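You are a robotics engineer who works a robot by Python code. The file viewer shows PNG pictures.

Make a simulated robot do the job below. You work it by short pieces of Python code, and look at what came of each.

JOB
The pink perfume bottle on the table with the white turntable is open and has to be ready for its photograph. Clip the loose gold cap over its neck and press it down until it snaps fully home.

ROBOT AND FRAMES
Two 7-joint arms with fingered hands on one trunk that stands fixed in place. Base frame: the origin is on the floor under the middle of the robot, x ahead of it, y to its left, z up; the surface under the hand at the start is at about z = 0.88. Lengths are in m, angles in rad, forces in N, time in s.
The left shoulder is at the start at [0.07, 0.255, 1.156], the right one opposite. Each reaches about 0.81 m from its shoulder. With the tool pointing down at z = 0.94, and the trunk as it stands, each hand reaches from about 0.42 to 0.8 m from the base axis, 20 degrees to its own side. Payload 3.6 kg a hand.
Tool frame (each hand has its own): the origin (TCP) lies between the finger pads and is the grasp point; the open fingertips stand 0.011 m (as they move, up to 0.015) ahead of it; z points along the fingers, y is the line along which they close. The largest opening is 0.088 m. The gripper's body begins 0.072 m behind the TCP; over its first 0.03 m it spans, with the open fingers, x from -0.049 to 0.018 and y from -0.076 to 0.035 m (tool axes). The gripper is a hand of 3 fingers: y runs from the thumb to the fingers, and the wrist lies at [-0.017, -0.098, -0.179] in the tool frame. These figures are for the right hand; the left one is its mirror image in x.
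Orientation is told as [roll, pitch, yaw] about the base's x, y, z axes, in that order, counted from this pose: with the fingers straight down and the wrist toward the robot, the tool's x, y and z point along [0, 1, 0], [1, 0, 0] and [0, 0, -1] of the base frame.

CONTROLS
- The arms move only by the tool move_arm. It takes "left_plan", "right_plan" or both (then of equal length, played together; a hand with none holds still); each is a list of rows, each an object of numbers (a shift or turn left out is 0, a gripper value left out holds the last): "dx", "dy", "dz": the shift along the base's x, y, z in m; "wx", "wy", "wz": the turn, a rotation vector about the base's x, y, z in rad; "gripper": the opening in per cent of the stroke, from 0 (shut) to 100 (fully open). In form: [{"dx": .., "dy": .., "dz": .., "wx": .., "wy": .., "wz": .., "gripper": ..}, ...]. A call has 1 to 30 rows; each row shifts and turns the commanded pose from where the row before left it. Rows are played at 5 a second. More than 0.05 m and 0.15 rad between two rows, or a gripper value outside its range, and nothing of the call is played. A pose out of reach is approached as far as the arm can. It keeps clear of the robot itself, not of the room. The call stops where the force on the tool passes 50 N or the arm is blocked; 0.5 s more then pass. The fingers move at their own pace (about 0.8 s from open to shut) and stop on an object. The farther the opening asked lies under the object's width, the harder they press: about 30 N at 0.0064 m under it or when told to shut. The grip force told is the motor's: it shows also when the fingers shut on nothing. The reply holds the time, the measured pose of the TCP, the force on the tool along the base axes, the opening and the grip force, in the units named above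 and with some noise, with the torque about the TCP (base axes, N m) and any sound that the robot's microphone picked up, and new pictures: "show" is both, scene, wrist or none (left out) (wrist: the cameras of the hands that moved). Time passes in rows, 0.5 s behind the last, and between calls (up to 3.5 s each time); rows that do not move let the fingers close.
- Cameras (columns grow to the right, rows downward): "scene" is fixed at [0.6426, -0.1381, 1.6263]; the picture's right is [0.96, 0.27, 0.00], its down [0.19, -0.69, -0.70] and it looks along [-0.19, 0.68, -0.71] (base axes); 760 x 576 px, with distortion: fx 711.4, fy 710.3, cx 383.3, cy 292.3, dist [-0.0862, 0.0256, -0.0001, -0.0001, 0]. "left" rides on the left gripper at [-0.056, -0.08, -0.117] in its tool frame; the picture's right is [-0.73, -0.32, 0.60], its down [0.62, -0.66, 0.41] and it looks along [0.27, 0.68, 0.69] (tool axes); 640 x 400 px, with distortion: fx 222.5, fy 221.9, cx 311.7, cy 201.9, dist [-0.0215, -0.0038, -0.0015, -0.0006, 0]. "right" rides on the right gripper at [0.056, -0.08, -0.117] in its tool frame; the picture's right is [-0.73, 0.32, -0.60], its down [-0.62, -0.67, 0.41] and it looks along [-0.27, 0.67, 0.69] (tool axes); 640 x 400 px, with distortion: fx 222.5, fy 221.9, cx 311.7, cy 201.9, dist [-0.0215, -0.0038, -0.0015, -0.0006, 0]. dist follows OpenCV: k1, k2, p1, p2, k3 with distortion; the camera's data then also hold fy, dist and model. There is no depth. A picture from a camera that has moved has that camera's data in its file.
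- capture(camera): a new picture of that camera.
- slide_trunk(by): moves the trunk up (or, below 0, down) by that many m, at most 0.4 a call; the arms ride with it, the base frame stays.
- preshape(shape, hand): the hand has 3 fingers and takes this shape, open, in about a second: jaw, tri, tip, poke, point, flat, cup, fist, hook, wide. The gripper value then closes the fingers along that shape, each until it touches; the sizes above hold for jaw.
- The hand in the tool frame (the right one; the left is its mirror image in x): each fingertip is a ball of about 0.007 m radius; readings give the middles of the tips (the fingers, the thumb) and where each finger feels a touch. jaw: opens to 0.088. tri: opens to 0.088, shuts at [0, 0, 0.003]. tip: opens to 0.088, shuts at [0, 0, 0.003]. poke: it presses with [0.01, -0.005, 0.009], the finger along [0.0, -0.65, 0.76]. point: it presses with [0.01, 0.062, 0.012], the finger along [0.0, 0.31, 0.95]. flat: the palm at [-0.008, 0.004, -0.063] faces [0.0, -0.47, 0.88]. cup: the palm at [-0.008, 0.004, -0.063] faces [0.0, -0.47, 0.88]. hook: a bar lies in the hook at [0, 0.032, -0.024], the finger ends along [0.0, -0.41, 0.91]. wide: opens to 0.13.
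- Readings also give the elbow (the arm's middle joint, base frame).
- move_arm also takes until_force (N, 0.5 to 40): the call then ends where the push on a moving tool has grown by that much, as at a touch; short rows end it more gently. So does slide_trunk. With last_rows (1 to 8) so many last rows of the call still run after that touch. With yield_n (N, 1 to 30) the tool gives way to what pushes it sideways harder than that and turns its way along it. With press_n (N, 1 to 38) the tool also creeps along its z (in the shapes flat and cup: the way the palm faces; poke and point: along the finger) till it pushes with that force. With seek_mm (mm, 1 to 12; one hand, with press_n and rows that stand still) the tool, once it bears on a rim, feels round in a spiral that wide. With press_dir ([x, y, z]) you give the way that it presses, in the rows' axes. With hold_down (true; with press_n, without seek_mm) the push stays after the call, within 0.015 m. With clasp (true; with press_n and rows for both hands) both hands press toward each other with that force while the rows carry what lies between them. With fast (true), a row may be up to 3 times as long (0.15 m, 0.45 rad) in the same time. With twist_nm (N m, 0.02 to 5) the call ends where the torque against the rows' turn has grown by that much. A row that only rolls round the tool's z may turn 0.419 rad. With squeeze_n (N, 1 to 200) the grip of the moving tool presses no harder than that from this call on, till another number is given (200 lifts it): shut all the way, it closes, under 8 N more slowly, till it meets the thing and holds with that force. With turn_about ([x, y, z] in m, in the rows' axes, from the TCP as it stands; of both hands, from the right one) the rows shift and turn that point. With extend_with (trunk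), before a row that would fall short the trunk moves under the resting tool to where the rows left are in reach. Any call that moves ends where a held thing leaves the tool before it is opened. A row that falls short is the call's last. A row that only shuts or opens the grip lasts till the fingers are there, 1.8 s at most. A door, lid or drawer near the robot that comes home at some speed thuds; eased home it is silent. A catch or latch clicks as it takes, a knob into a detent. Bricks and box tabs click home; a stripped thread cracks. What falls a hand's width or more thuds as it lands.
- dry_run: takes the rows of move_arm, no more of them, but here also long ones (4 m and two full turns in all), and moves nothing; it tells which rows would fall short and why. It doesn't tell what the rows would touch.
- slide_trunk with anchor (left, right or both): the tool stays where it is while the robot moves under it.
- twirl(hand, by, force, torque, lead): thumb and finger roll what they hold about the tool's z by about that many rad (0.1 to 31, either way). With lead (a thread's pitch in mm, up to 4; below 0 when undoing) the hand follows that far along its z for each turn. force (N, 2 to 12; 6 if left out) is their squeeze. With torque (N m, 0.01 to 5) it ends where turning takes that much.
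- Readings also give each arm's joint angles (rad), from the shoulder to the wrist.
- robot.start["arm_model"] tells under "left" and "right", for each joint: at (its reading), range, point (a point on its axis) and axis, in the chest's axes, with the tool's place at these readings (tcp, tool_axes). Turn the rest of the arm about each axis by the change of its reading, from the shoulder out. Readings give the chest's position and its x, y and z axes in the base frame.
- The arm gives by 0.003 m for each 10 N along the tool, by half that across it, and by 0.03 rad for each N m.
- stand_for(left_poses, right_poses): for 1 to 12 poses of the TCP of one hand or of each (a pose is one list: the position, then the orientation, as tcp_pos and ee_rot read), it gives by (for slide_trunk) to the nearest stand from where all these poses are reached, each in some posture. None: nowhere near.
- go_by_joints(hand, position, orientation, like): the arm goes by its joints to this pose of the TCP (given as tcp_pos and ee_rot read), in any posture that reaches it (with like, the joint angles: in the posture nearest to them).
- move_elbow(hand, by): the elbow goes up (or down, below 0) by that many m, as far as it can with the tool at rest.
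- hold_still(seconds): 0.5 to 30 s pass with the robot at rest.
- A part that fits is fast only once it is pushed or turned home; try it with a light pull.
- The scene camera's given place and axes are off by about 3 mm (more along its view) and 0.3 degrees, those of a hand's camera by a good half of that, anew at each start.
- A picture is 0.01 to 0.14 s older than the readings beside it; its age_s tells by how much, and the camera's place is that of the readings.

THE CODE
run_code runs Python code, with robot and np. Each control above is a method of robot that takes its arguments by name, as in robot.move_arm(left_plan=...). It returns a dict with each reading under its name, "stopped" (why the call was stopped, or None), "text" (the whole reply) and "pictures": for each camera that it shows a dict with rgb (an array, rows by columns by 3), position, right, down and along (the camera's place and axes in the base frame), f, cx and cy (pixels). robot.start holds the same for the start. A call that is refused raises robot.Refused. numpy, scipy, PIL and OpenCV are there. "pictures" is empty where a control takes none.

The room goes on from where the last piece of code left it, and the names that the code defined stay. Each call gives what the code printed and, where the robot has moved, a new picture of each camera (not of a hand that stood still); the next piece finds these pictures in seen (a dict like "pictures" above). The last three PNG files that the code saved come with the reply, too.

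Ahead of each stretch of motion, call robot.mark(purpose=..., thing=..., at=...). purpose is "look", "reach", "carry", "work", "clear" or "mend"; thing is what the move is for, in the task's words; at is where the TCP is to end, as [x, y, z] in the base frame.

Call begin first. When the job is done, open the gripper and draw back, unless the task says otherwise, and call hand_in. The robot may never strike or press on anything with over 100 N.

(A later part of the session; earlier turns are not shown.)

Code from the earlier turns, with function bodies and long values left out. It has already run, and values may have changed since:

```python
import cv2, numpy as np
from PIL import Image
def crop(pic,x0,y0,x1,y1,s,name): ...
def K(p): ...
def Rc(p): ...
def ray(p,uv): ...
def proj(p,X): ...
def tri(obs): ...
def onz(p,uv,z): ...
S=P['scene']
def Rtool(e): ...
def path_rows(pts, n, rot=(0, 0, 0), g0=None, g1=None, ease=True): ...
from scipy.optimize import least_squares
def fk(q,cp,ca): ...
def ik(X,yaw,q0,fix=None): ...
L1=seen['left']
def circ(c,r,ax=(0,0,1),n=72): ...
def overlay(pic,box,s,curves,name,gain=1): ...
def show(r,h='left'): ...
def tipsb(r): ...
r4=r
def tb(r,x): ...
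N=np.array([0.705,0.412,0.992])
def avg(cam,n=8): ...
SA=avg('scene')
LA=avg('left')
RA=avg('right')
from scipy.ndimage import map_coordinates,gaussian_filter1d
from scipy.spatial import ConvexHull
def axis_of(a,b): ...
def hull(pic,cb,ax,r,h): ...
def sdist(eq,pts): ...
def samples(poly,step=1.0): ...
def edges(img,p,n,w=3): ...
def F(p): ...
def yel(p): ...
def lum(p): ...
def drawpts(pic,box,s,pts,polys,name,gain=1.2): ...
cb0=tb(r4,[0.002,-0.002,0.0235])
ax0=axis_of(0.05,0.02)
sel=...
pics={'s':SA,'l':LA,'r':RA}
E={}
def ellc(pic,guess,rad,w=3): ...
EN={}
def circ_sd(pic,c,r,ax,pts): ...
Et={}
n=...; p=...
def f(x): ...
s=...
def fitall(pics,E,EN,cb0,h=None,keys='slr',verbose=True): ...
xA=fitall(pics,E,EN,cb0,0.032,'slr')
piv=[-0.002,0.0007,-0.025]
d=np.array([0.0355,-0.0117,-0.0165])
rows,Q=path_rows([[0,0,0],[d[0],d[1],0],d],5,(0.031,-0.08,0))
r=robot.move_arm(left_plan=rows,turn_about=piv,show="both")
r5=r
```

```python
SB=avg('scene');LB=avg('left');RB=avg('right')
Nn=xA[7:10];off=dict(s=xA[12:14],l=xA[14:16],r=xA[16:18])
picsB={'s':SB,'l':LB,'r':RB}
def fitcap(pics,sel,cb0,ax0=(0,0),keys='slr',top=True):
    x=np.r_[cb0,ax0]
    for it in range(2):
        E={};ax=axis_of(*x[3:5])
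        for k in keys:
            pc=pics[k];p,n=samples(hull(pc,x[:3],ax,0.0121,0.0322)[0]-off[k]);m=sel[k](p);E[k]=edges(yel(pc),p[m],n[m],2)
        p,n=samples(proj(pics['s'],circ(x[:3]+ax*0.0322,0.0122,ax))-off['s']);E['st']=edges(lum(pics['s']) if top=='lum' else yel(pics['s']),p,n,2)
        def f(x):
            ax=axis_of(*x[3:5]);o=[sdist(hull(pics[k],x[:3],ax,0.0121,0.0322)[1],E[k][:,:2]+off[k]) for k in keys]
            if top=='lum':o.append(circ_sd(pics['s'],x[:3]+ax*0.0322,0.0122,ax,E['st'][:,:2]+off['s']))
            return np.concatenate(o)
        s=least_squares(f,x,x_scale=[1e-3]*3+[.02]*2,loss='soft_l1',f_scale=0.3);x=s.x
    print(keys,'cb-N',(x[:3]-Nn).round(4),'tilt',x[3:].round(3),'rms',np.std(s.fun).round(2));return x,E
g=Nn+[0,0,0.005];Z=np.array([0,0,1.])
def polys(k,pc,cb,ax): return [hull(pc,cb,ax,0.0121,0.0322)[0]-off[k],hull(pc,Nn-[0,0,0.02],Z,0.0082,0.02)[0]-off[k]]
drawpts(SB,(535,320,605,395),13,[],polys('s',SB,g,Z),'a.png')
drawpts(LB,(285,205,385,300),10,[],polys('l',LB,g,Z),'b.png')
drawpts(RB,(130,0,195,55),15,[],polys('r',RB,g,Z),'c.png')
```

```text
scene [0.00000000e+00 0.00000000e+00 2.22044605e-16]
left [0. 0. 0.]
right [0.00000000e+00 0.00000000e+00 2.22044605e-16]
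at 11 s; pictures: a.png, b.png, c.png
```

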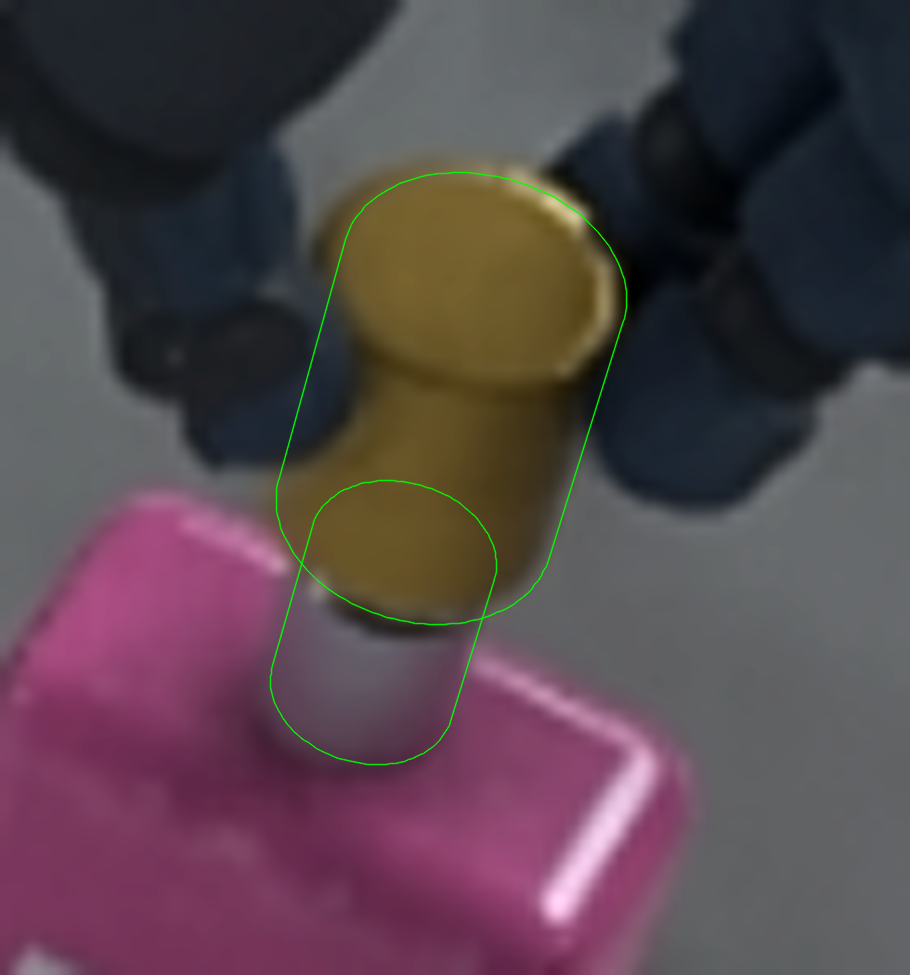

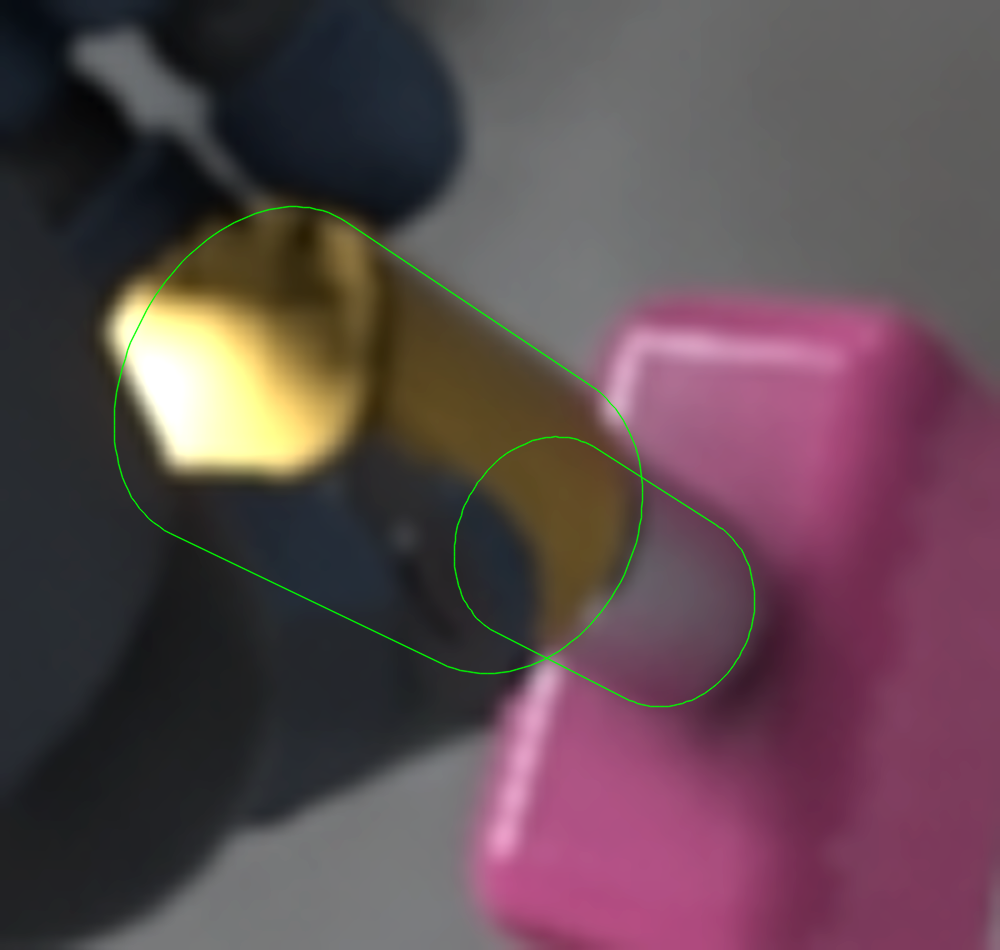

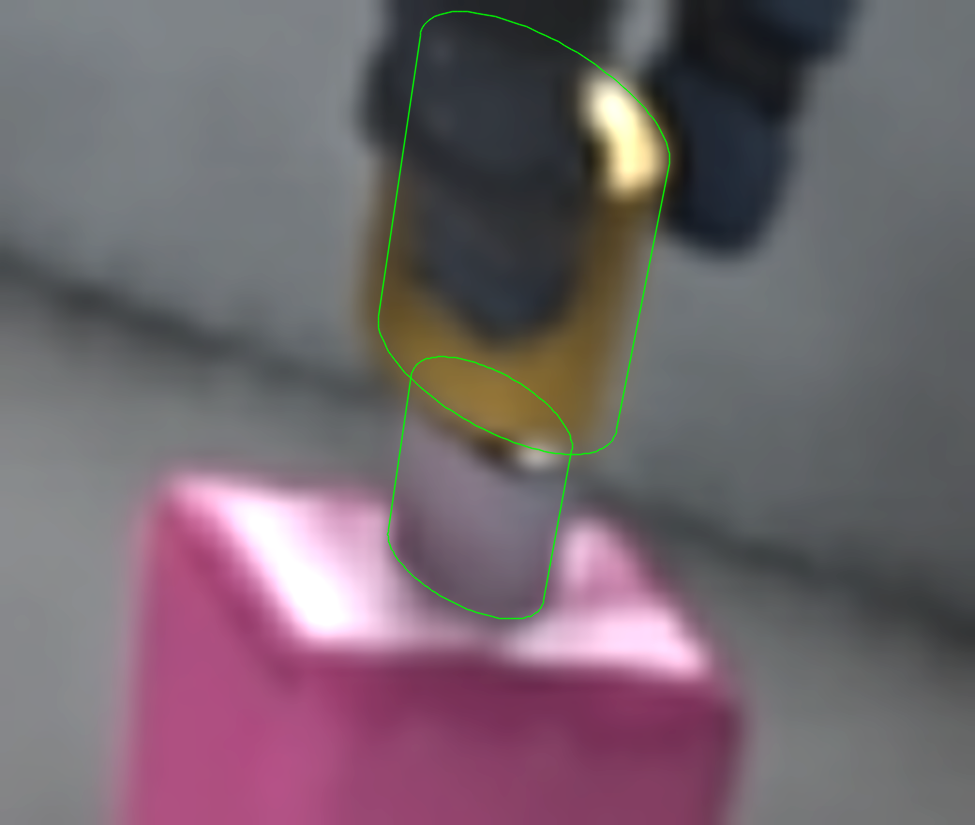

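```python
selB={'s':lambda p:((p[:,1]>356.5)&(p[:,1]<361.5)&(p[:,0]<560))|((p[:,0]>568)&(p[:,1]>355))|((p[:,1]<340)&(p[:,0]<576))|(p[:,1]>365.5),
     'l':lambda p:(p[:,0]>326)&(p[:,1]<268)&((p[:,0]>341)|(p[:,1]<245)),
     'r':lambda p:((p[:,1]>13)&(p[:,0]<157))|((p[:,0]>167)&(p[:,1]>17))|(p[:,1]>24)}
for keys in ('sl','sr','slr'):
    xB,EB=fitcap(picsB,selB,Nn+[-0.0015,0.001,0.005],keys=keys,top=None)
ax=axis_of(*xB[3:])
drawpts(SB,(535,320,605,395),13,EB['s'],polys('s',SB,xB[:3],ax),'a.png')
drawpts(LB,(285,205,385,300),10,EB['l'],polys('l',LB,xB[:3],ax),'b.png')
drawpts(RB,(130,0,195,55),15,EB['r'],polys('r',RB,xB[:3],ax),'c.png')
for r_,cb_,ax_ in ((r4,xA[:3],axis_of(*xA[3:5])),(r5,xB[:3],ax)):
    Rt=Rtool(r_['left_ee_rot']);print('in tool',(Rt.T@(cb_+ax_*0.022-r_['left_tcp_pos'])).round(4),(Rt.T@ax_).round(3))
```

```text
sl cb-N [-0.0008  0.0008  0.0066] tilt [-0.025 -0.064] rms 0.3
sr cb-N [-0.0011  0.0013  0.005 ] tilt [-0.009 -0.028] rms 0.2
slr cb-N [-0.0006  0.0013  0.0057] tilt [-0.026 -0.058] rms 0.35
in tool [0.0026 0.003  0.0064] [-0.005  0.082 -0.997]
in tool [0.0018 0.002  0.0058] [-0.049  0.036 -0.998]
at 11 s; pictures: a.png, b.png, c.png
```

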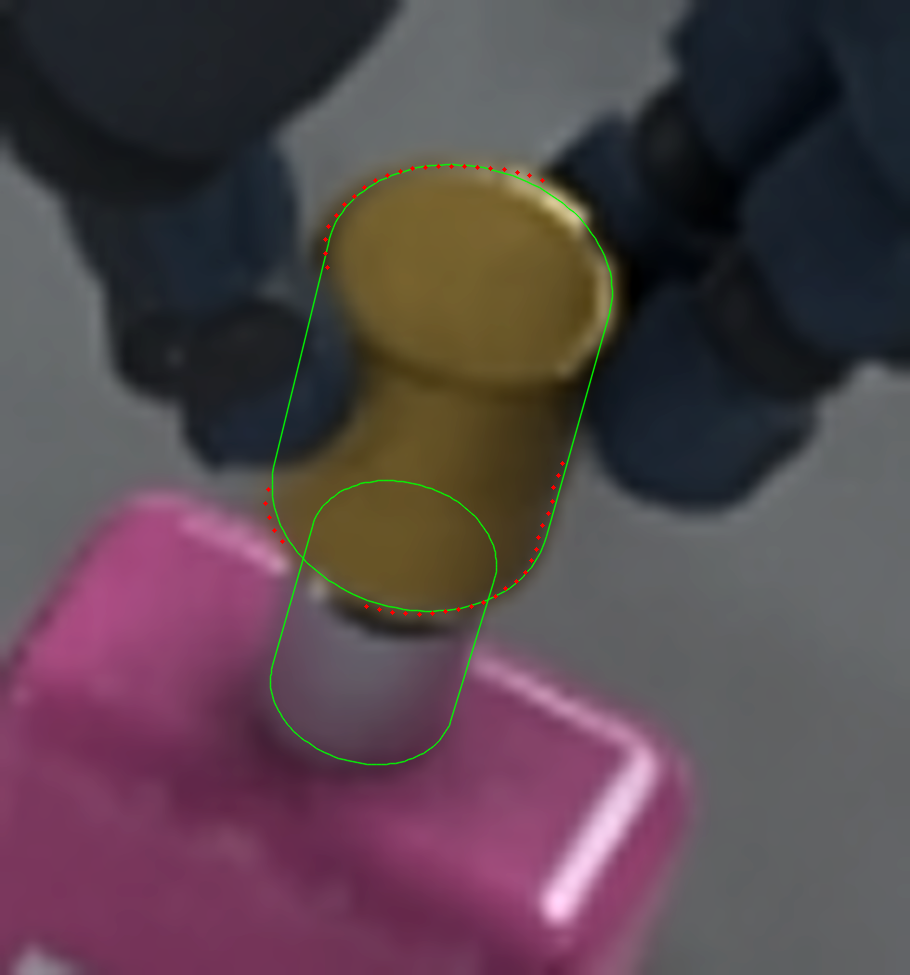

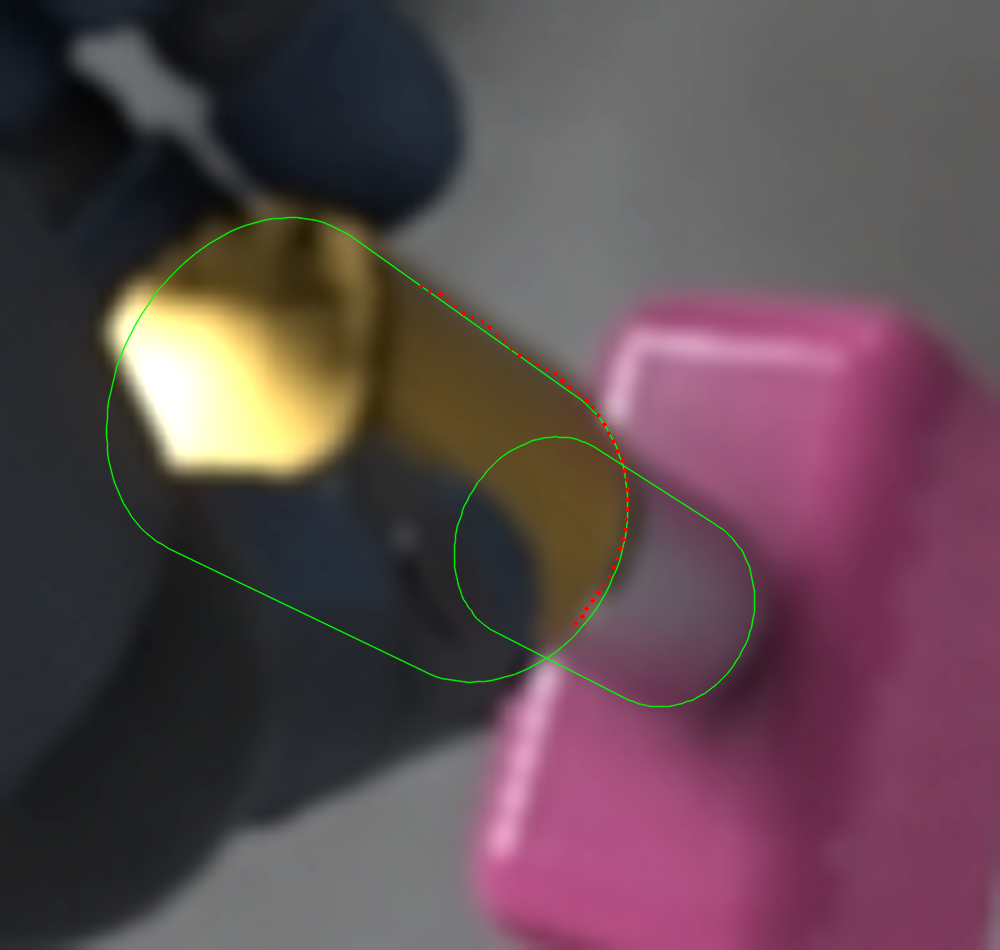

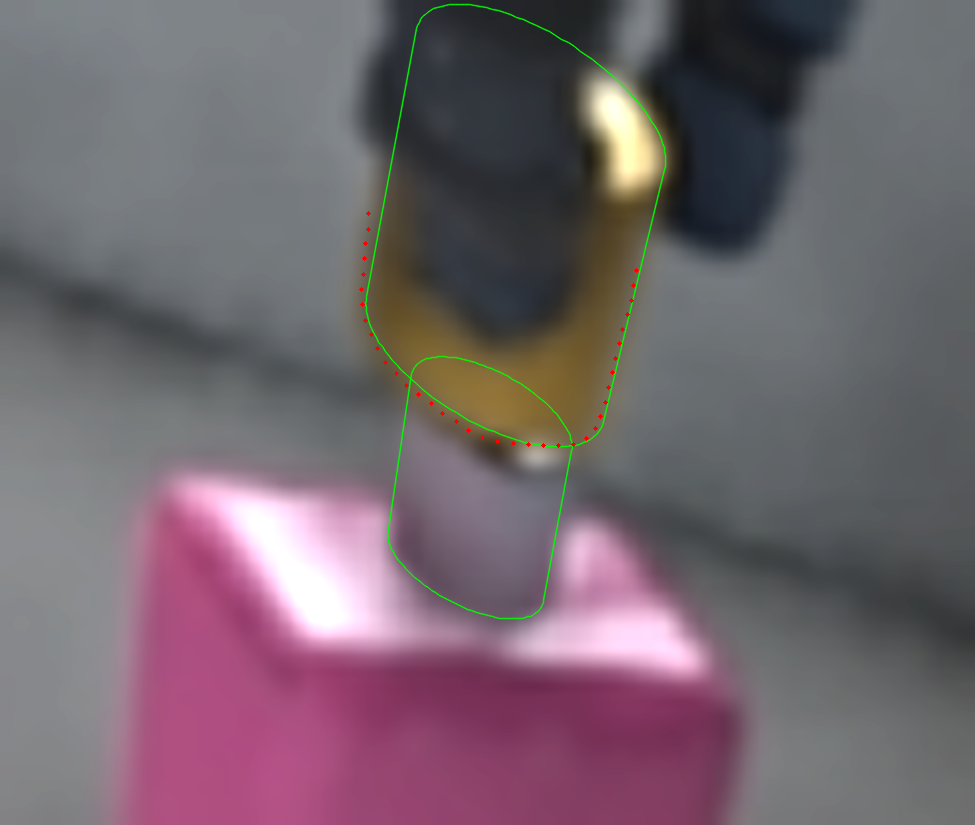

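```python
rows=[dict(dx=0.0011,dy=-0.0013,dz=-0.001,wx=-0.012,wy=0.005)]+[dict(dz=-0.0015)]*4+[dict(dz=-0.002)]*9
robot.mark(purpose="carry",thing="gold cap over the pink perfume bottle's neck",at=[0.7065,0.409,1.000])
r=robot.move_arm(left_plan=rows,turn_about=[0,0,-0.025],until_force=3,show="both");show(r);print(r['stopped']);r6=r
SC=avg('scene',4);LC=avg('left',4);RC=avg('right',4)
g=Nn+[0,0,0.005+r6['left_tcp_pos'][2]-r5['left_tcp_pos'][2]]
drawpts(SC,(520,325,605,440),8,[],polys('s',SC,g,Z),'a.png')
drawpts(LC,(285,205,385,300),10,[],[],'b.png')
drawpts(RC,(130,0,195,55),15,[],polys('r',RC,g,Z),'c.png')
```

```text
time: 14.3
left_tcp_pos: [0.7074, 0.4094, 0.9973]
left_ee_rot: [-0.016, -0.07, 0.4]
left_wrist_force: [-1.1, 0.9, -0.3]
left_wrist_torque: [0.01, 0.01, 0.01]
left_gripper_width: 0.0184
left_finger_force: 30.1
left_shape: jaw
left_fingertips: [[-0.0099, 0.0166, 0.0027], [0.0104, 0.0165, 0.0037], [0.0002, -0.0158, 0.0016]]
left_touch: [-, [0.0086, 0.0142, 0.0028], [0.0014, -0.0108, 0.0016]]
left_joint angles: [-1.012, 2.505, 0.731, 1.119, 1.543, -0.728, 0.997]
left_elbow: [0.3149, 0.4272, 1.2497]
left joints allow a turn about the tool's z of: [0.698, -0.349]
chest position: [0.0526, 0.0008, 1.1593]
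None
scene [0. 0. 0.]
left [0. 0. 0.]
right [0. 0. 0.]
at 14 s; pictures: scene, left, a.png, b.png, c.png
```

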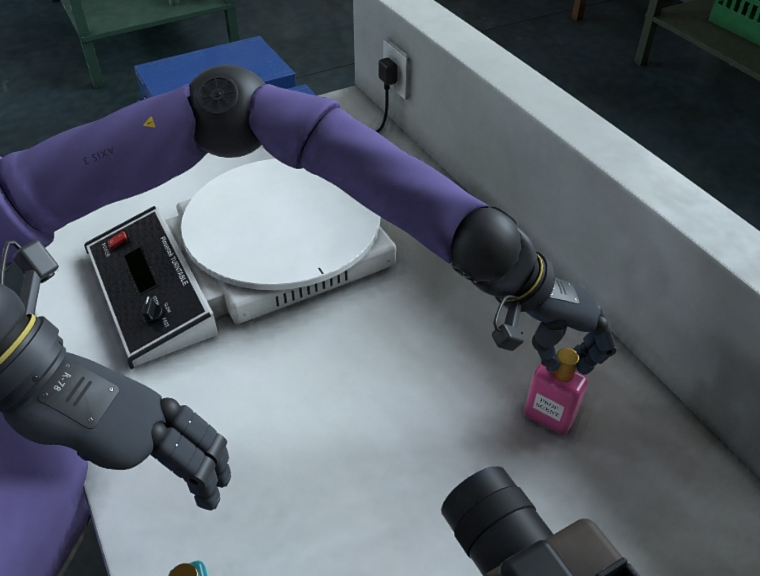

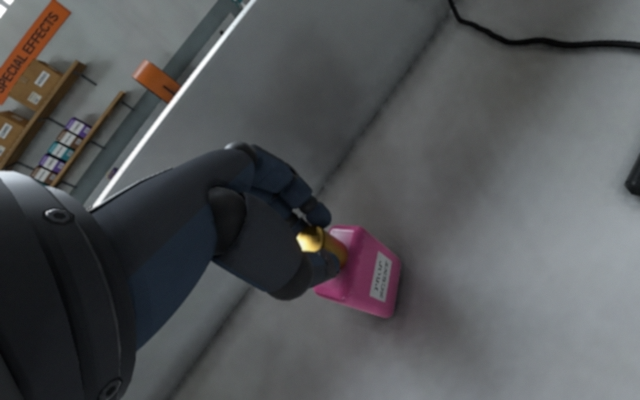

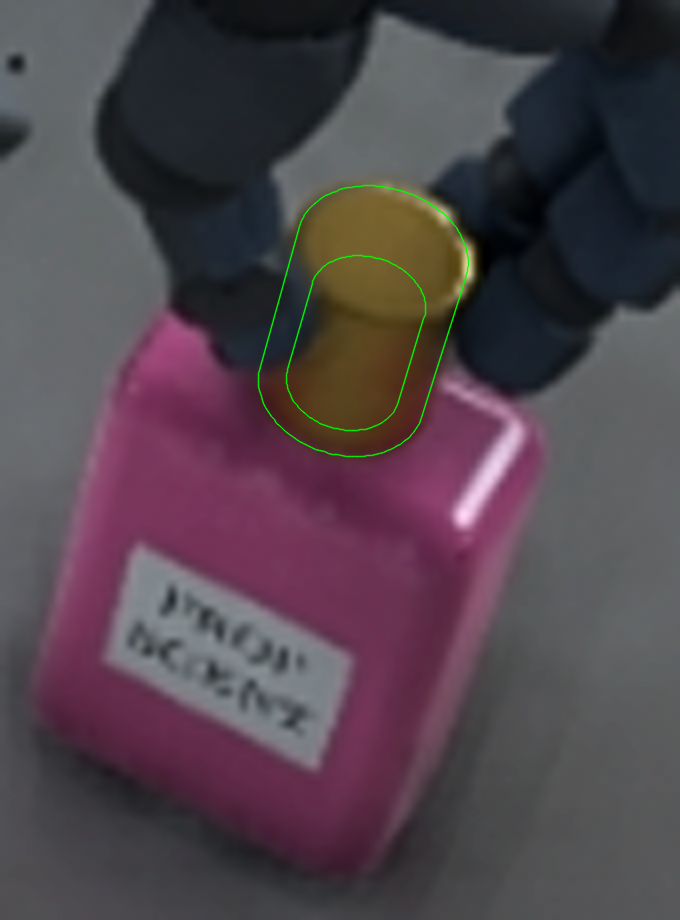

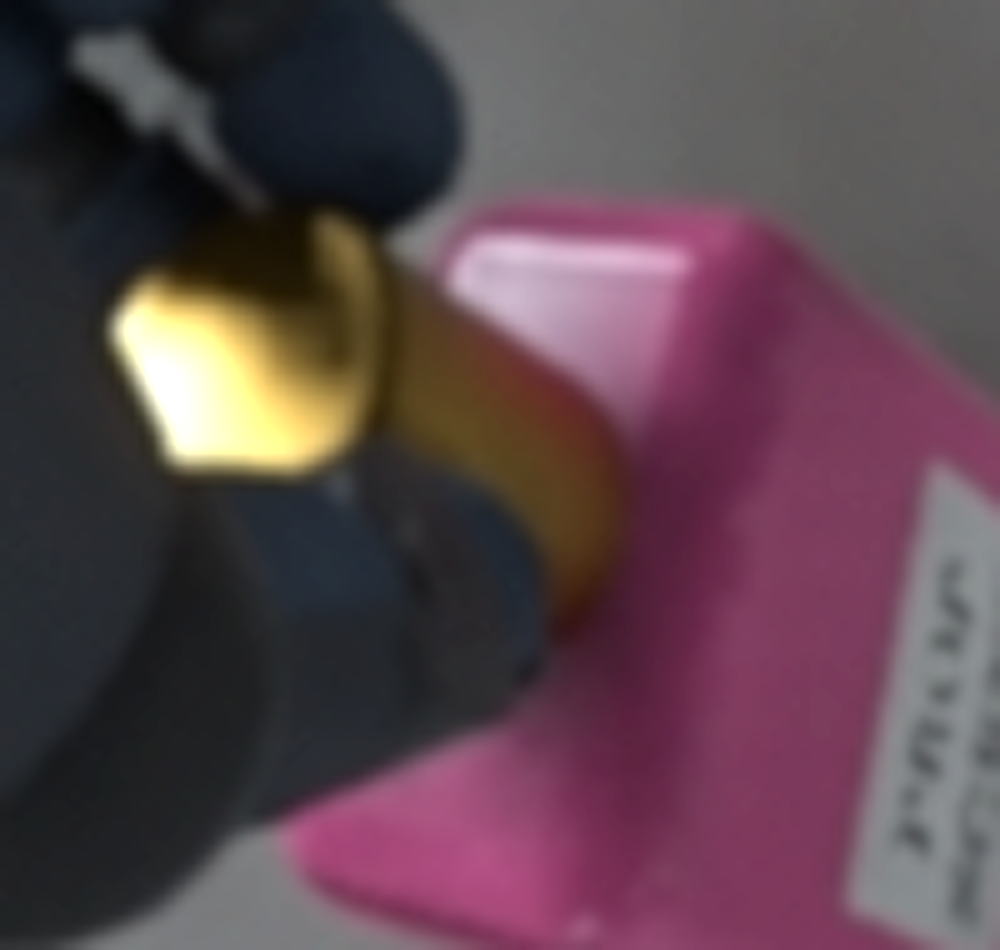

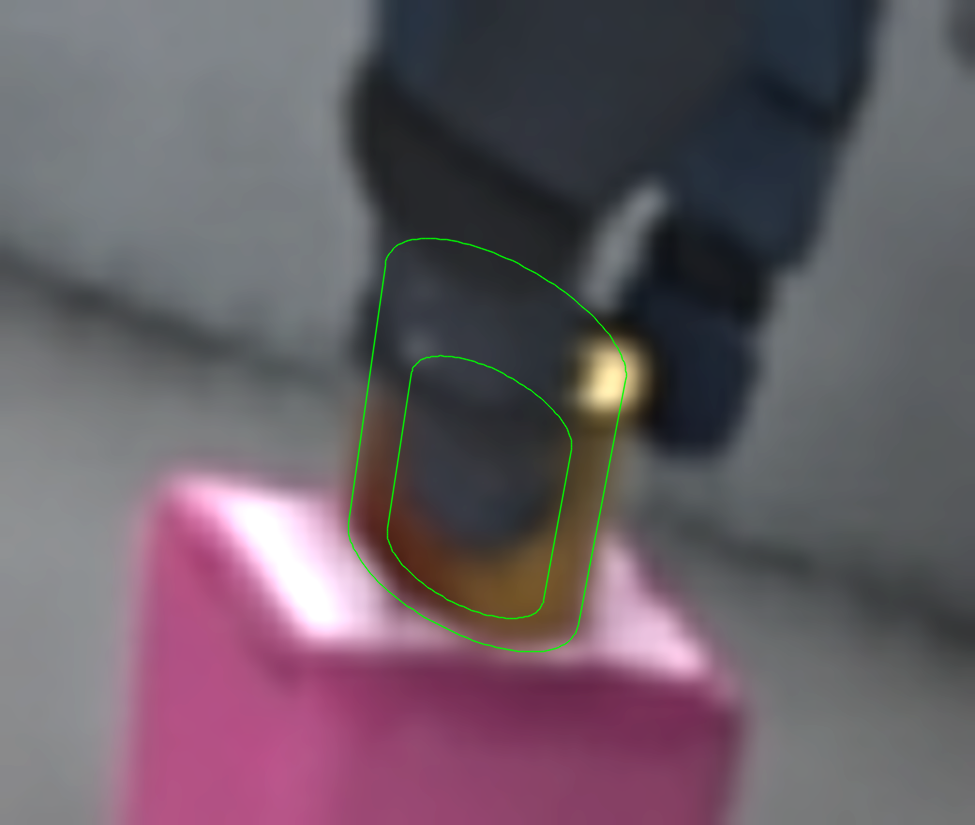

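```python
robot.mark(purpose="work",thing="press the gold cap home on the pink perfume bottle",at=[0.707,0.4095,0.993])
rows=[dict(dx=-0.0004,dy=0.0003,dz=-0.0015)]+[dict(dz=-0.0015)]*7
r=robot.move_arm(left_plan=rows,until_force=18,show="both");show(r);print(r['stopped']);r7=r
SD=avg('scene',4);LD=avg('left',4);RD=avg('right',4)
drawpts(SD,(520,325,605,440),8,[],polys('s',SD,g,Z),'a.png')
drawpts(LD,(285,205,385,300),10,[],[],'b.png')
drawpts(RD,(130,0,195,55),15,[],polys('r',RD,g,Z),'c.png')
```

```text
time: 16.3
left_tcp_pos: [0.7063, 0.4096, 0.9959]
left_ee_rot: [-0.02, -0.078, 0.399]
left_wrist_force: [-4.5, -0.9, 13.2]
left_wrist_torque: [-0.01, 0.12, -0.01]
left_gripper_width: 0.0187
left_finger_force: 30.5
left_shape: jaw
left_fingertips: [[-0.0099, 0.0166, 0.0027], [0.0104, 0.0165, 0.0037], [-0.0007, -0.0148, 0.0017]]
left_touch: [-, [0.009, 0.0135, 0.0033], [0.0003, -0.011, 0.0023]]
left_joint angles: [-1.025, 2.506, 0.731, 1.108, 1.539, -0.714, 1.0]
left_elbow: [0.318, 0.4226, 1.2436]
left joints allow a turn about the tool's z of: [0.524, -0.349]
chest position: [0.0512, 0.0009, 1.1587]
heard: snap
None
scene [0. 0. 0.]
left [0. 0. 0.]
right [0. 0. 0.]
at 16 s; pictures: scene, a.png, b.png, c.png
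```

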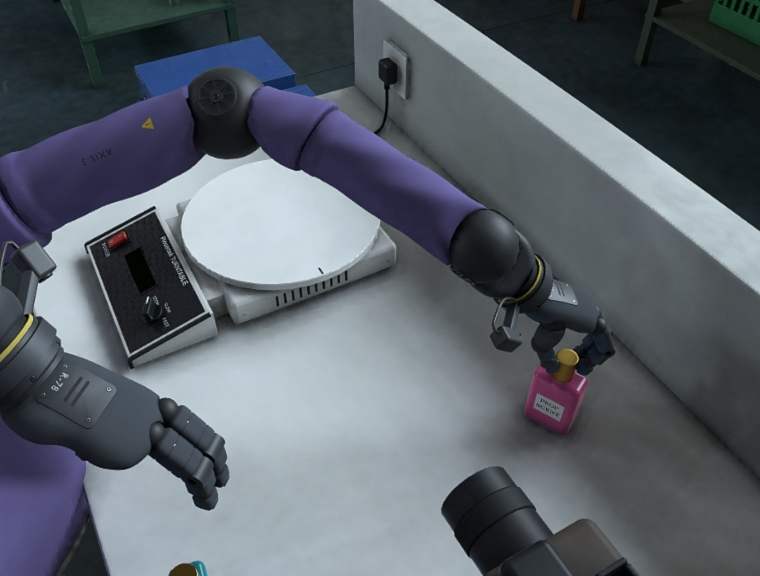

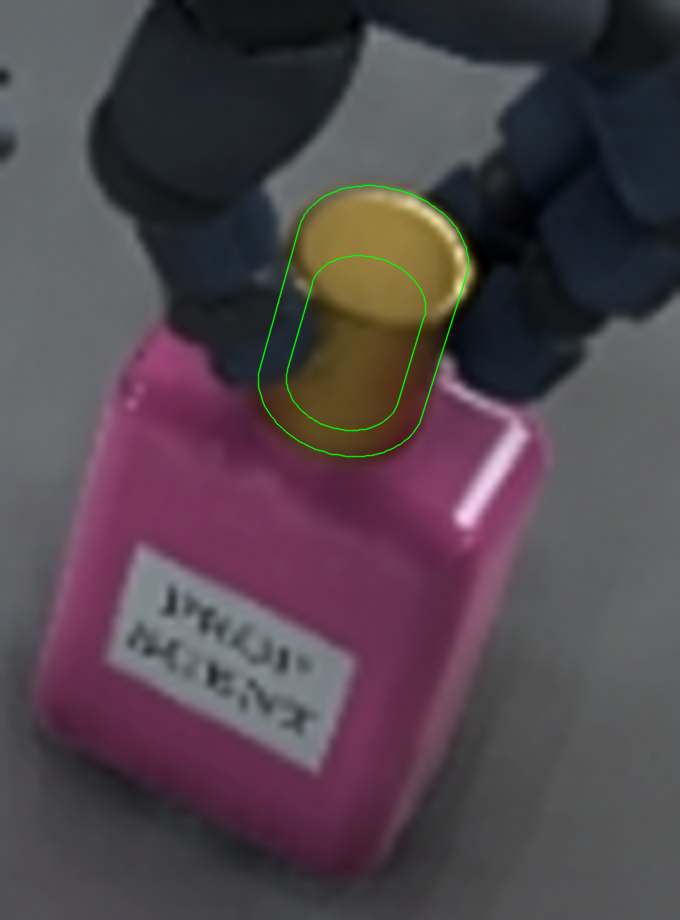

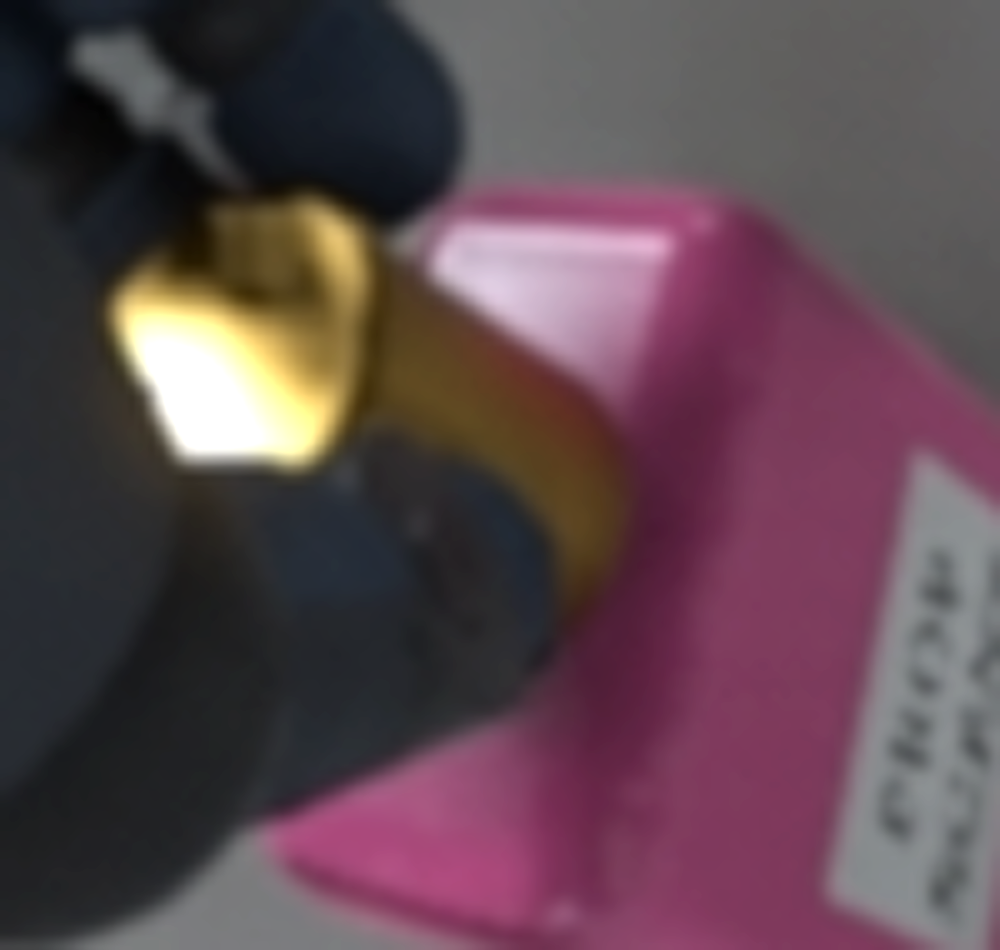

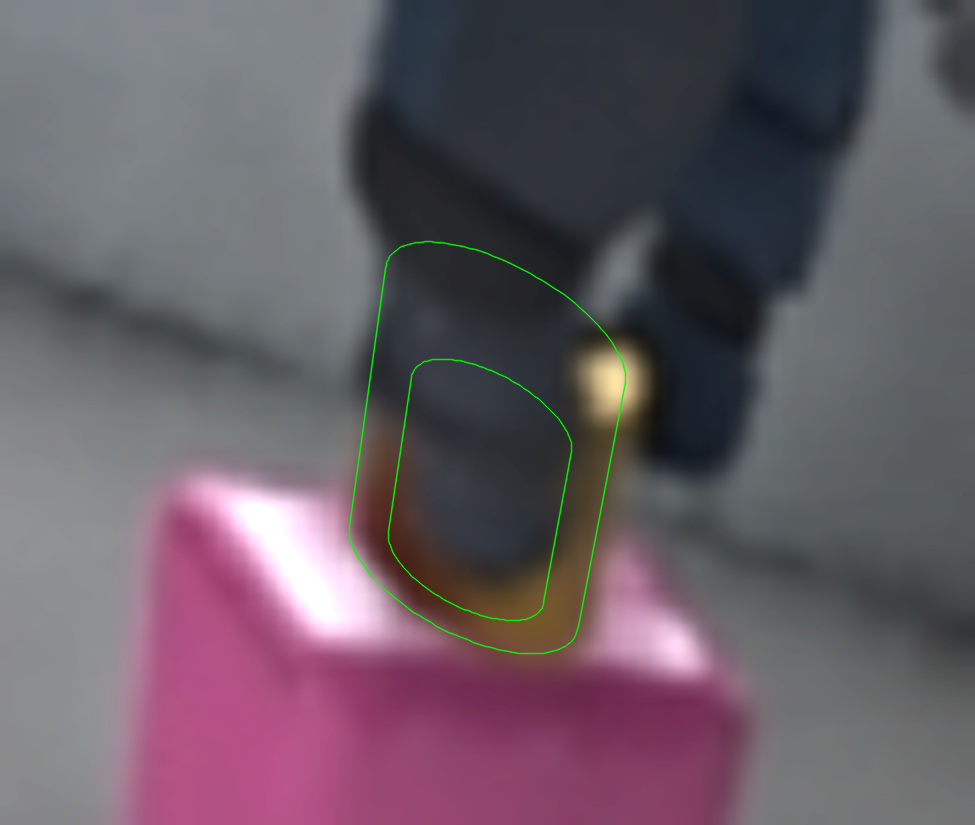

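```python
def pinkneg(p): f=F(p);return -(f[...,0]-f[...,1])
Eb={}
for k,pc in (('s',SA),('l',LA),('r',RA)):
    p,n=samples(proj(pc,circ(Nn-[0,0,0.021],0.0082))-off[k],0.7)
    dn=(proj(pc,Nn-[0,0,0.021])-proj(pc,Nn))[0];dn/=np.linalg.norm(dn)
    m=n@dn>0.1;Eb[k]=edges(pinkneg(pc),p[m],n[m],2.5)
    s=least_squares(lambda x:circ_sd(pc,Nn-[0,0,x[0]],0.0082,(0,0,1),Eb[k][:,:2]+off[k]),[0.021],x_scale=1e-3,loss='soft_l1',f_scale=.3);print('neck height',k,s.x.round(4))
drawpts(SA,(540,345,595,395),16,Eb['s'],[],'a.png')
# cap top now (scene camera, fixed)
p,n=samples(proj(SD,circ(Nn+[0,0,0.010],0.0122))-off['s']);e=edges(lum(SD),p,n,2)
s=least_squares(lambda x:circ_sd(SD,Nn+[x[0],0,x[1]],x[2],(0,0,1),e[:,:2]+off['s']),[0,0.01,0.012],x_scale=1e-3,loss='soft_l1',f_scale=.3);print('cap top over neck top',s.x.round(4))
drawpts(SD,(540,335,600,395),16,e,[],'b.png')
print(r7['text'])
```

```text
neck height s [0.0222]
neck height l [0.0251]
neck height r [0.0243]
cap top over neck top [0.0008 0.01   0.0121]
time: 16.3
left_tcp_pos: [0.7063, 0.4096, 0.9959]
left_ee_rot: [-0.02, -0.078, 0.399]
left_wrist_force: [-4.5, -0.9, 13.2]
left_wrist_torque: [-0.01, 0.12, -0.01]
left_gripper_width: 0.0187
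left_finger_force: 30.5
left_shape: jaw
left_fingertips: [[-0.0099, 0.0166, 0.0027], [0.0104, 0.0165, 0.0037], [-0.0007, -0.0148, 0.0017]]
left_touch: [-, [0.009, 0.0135, 0.0033], [0.0003, -0.011, 0.0023]]
left_joint angles: [-1.025, 2.506, 0.731, 1.108, 1.539, -0.714, 1.0]
left_elbow: [0.318, 0.4226, 1.2436]
right_tcp_pos: [0.4049, 0.0744, 1.1677]
right_ee_rot: [-0.002, 0.002, 0.001]
right_wrist_force: [0.6, 0.8, 0.1]
right_wrist_torque: [-0.01, 0.03, 0.02]
right_gripper_width: 0.0878
right_finger_force: 0.1
right_shape: jaw
right_fingertips: [[0.0102, 0.0507, 0.0033], [-0.0098, 0.0513, 0.0038], [-0.0001, -0.0507, 0.0021]]
right_joint angles: [2.121, -0.01, -1.328, 1.726, -1.763, 1.843, -1.459]
right_elbow: [0.3486, -0.2222, 1.2926]
left joints allow a turn about the tool's z of: [0.524, -0.349]
trunk travel left (down, up): [-0.3, 0.457]
chest position: [0.0512, 0.0009, 1.1587]
chest axes: [[0.9915, 0.0, -0.1301], [-0.0001, 1.0, -0.0003], [0.1301, 0.0003, 0.9915]]
heard: snap
at 16 s; pictures: a.png, b.png
```

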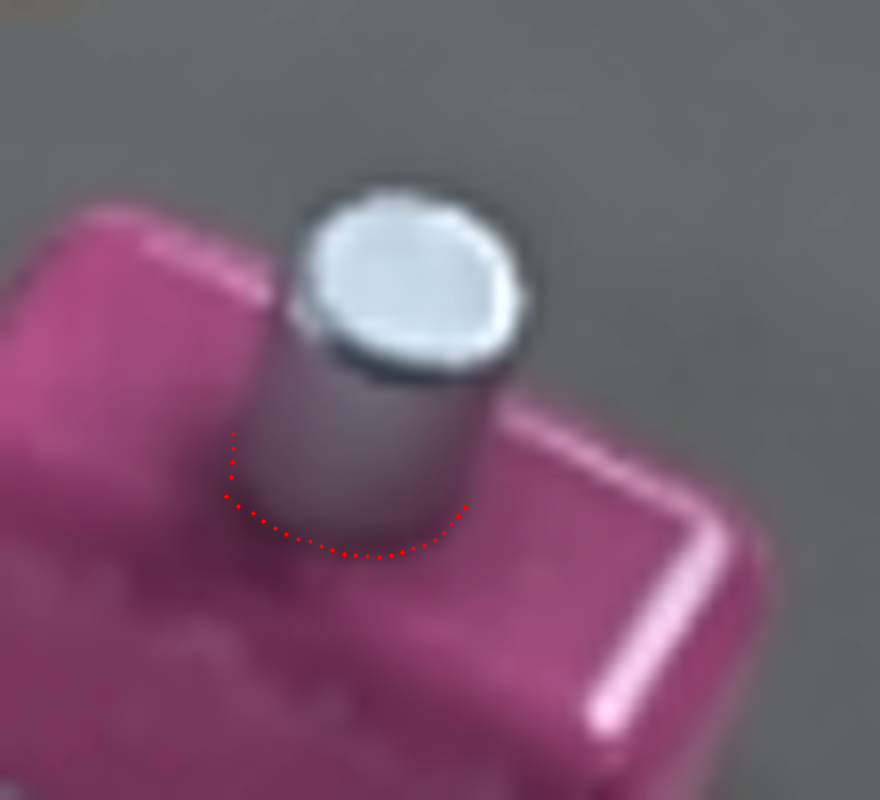

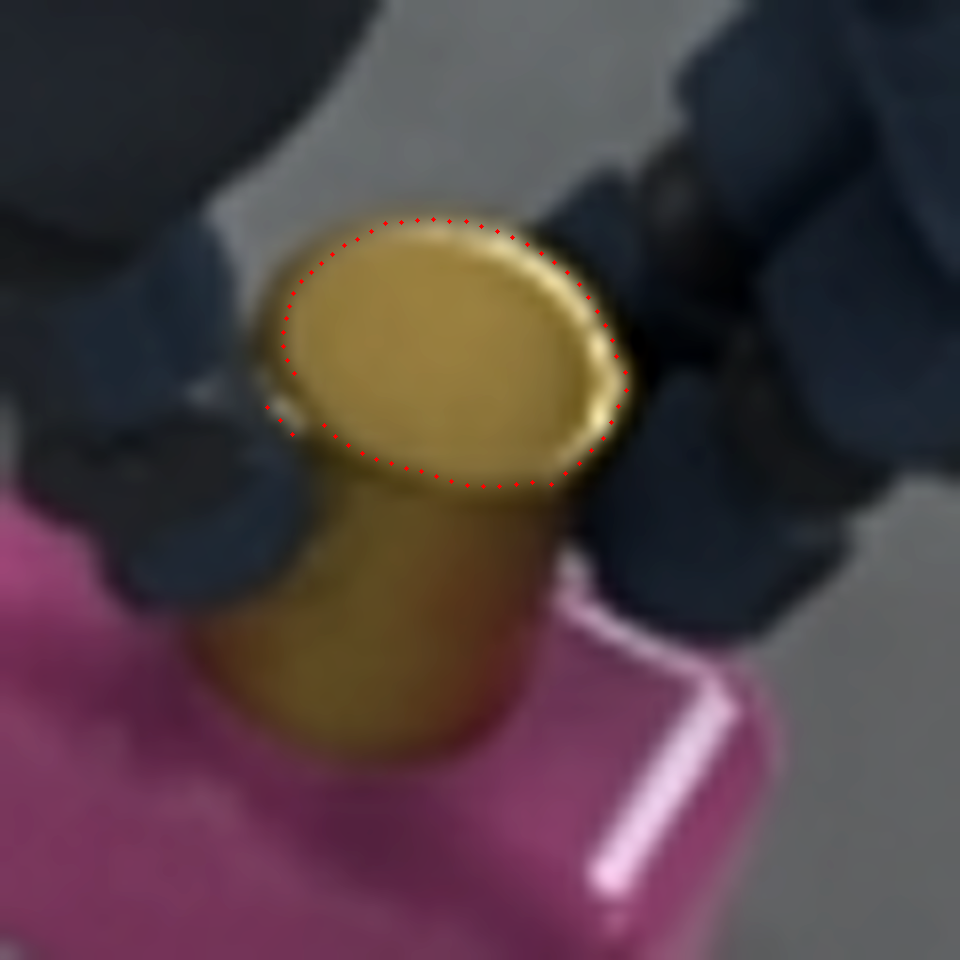

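```python
robot.mark(purpose="work",thing="press the gold cap fully home on the pink perfume bottle",at=[0.706,0.4096,0.995])
rows=[dict(dx=-0.0005,dz=-0.0018)]*4
r=robot.move_arm(left_plan=rows,until_force=11,show="both");show(r);print(r['stopped']);r8=r
SE=avg('scene',4);LE=avg('left',4);RE=avg('right',4)
p,n=samples(proj(SE,circ(Nn+[0,0,0.010],0.0122))-off['s']);e=edges(lum(SE),p,n,2)
s=least_squares(lambda x:circ_sd(SE,Nn+[x[0],0,x[1]],x[2],(0,0,1),e[:,:2]+off['s']),[0,0.01,0.012],x_scale=1e-3,loss='soft_l1',f_scale=.3);print('cap top over neck top',s.x.round(4))
drawpts(SE,(520,325,605,440),8,[],polys('s',SE,g,Z),'a.png')
drawpts(LE,(285,205,385,300),10,[],[],'b.png')
drawpts(RE,(130,0,195,55),15,[],polys('r',RE,g,Z),'c.png')
```

```text
time: 17.7
left_tcp_pos: [0.7079, 0.4091, 0.9922]
left_ee_rot: [-0.016, -0.09, 0.399]
left_wrist_force: [-1.0, 3.1, 19.6]
left_wrist_torque: [0.06, 0.02, -0.15]
left_gripper_width: 0.0191
left_finger_force: 29.9
left_shape: jaw
left_fingertips: [[-0.0099, 0.0166, 0.0027], [0.0104, 0.0165, 0.0037], [-0.003, -0.0148, 0.0022]]
left_touch: [[-0.0059, 0.0121, 0.0022], [0.0079, 0.013, 0.0018], [-0.0008, -0.0104, 0.0023]]
left_joint angles: [-1.023, 2.505, 0.721, 1.124, 1.515, -0.702, 1.028]
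left_elbow: [0.3204, 0.424, 1.2437]
left joints allow a turn about the tool's z of: [0.524, -0.349]
chest position: [0.0514, 0.0012, 1.1587]
None
scene [0. 0. 0.]
left [0. 0. 0.]
right [0. 0. 0.]
cap top over neck top [0.0012 0.0098 0.0121]
at 18 s; pictures: scene, a.png, b.png, c.png
```

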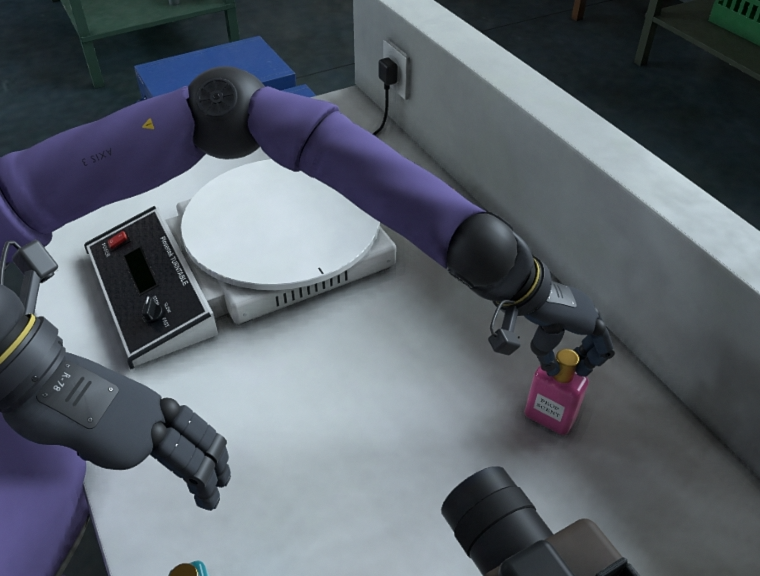

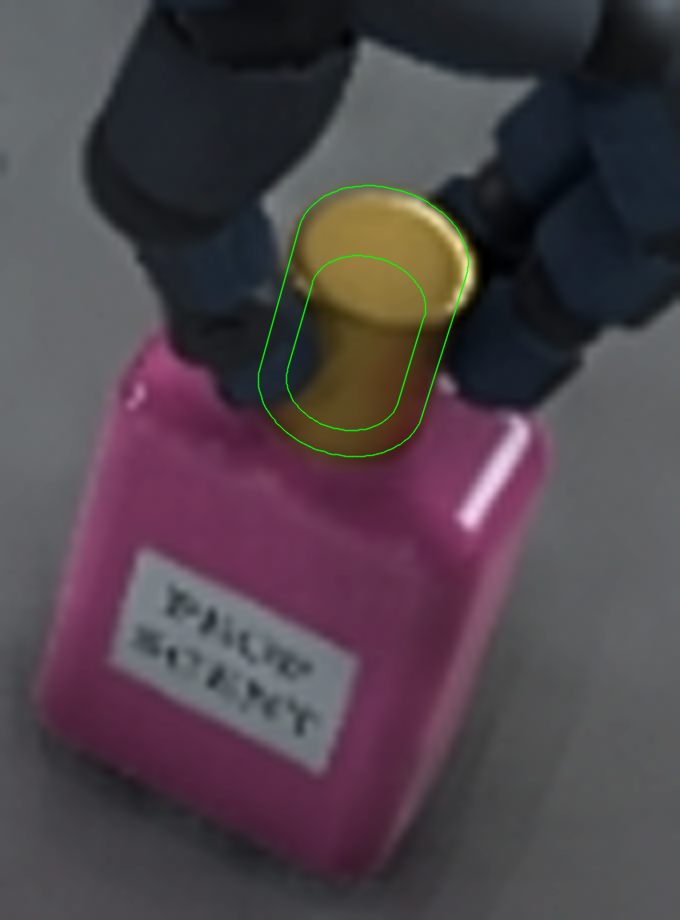

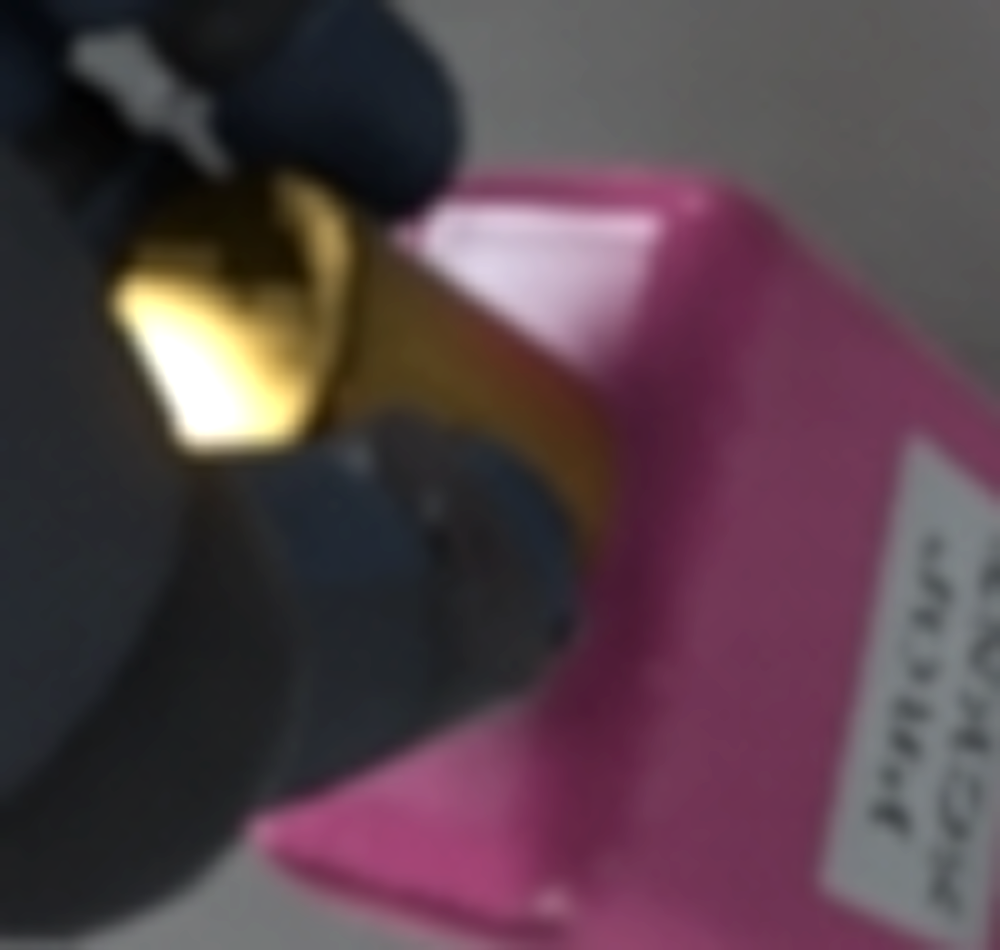

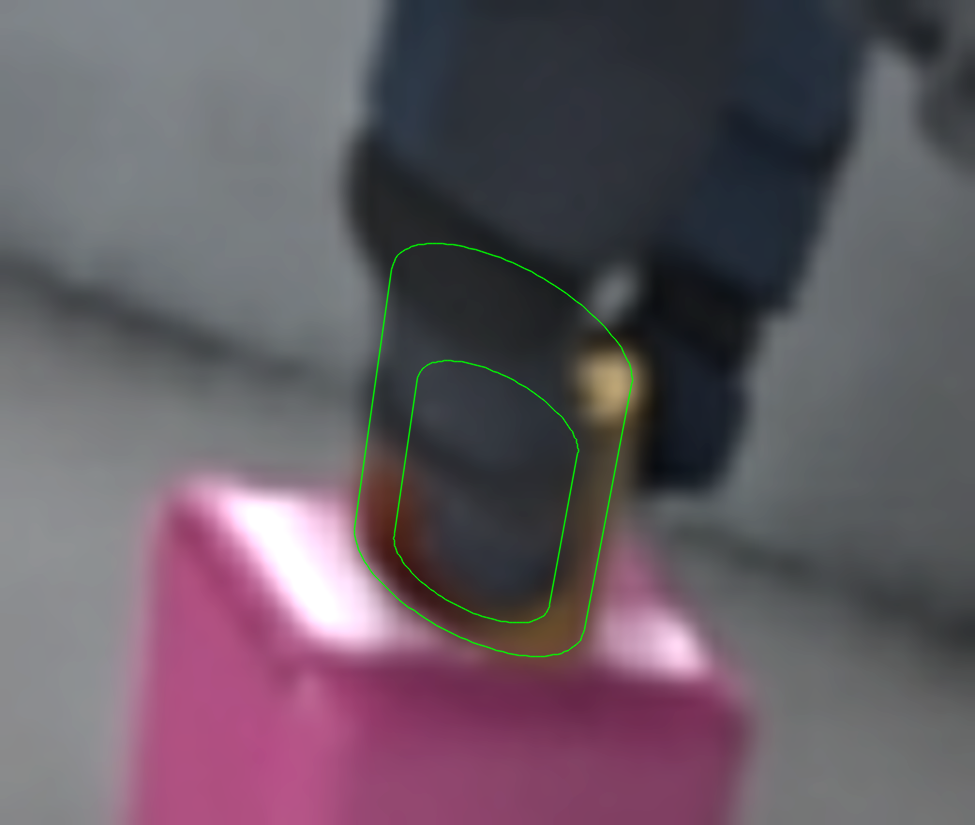

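```python
robot.mark(purpose="clear",thing="gold cap on the pink perfume bottle",at=[0.65,0.39,1.10])
r=robot.move_arm(left_plan=[dict(dz=0.0035,dy=0.0004),dict(dz=0.0035,dy=0.0004)]);show(r);r9=r
```

```text
time: 18.6
left_tcp_pos: [0.7062, 0.4099, 0.9923]
left_ee_rot: [-0.016, -0.081, 0.398]
left_wrist_force: [0.2, 1.1, 9.1]
left_wrist_torque: [0.01, -0.01, -0.06]
left_gripper_width: 0.019
left_finger_force: 30.3
left_shape: jaw
left_fingertips: [[-0.0099, 0.0166, 0.0027], [0.0104, 0.0165, 0.0037], [-0.0051, -0.0148, 0.0007]]
left_touch: [[-0.0072, 0.0118, 0.0024], [0.0082, 0.0142, 0.0018], [-0.0028, -0.0101, 0.0017]]
left_joint angles: [-1.018, 2.501, 0.721, 1.129, 1.52, -0.707, 1.023]
left_elbow: [0.3183, 0.4239, 1.2455]
left joints allow a turn about the tool's z of: [0.524, -0.349]
chest position: [0.0522, 0.0009, 1.1586]
at 19 s; pictures: scene
```

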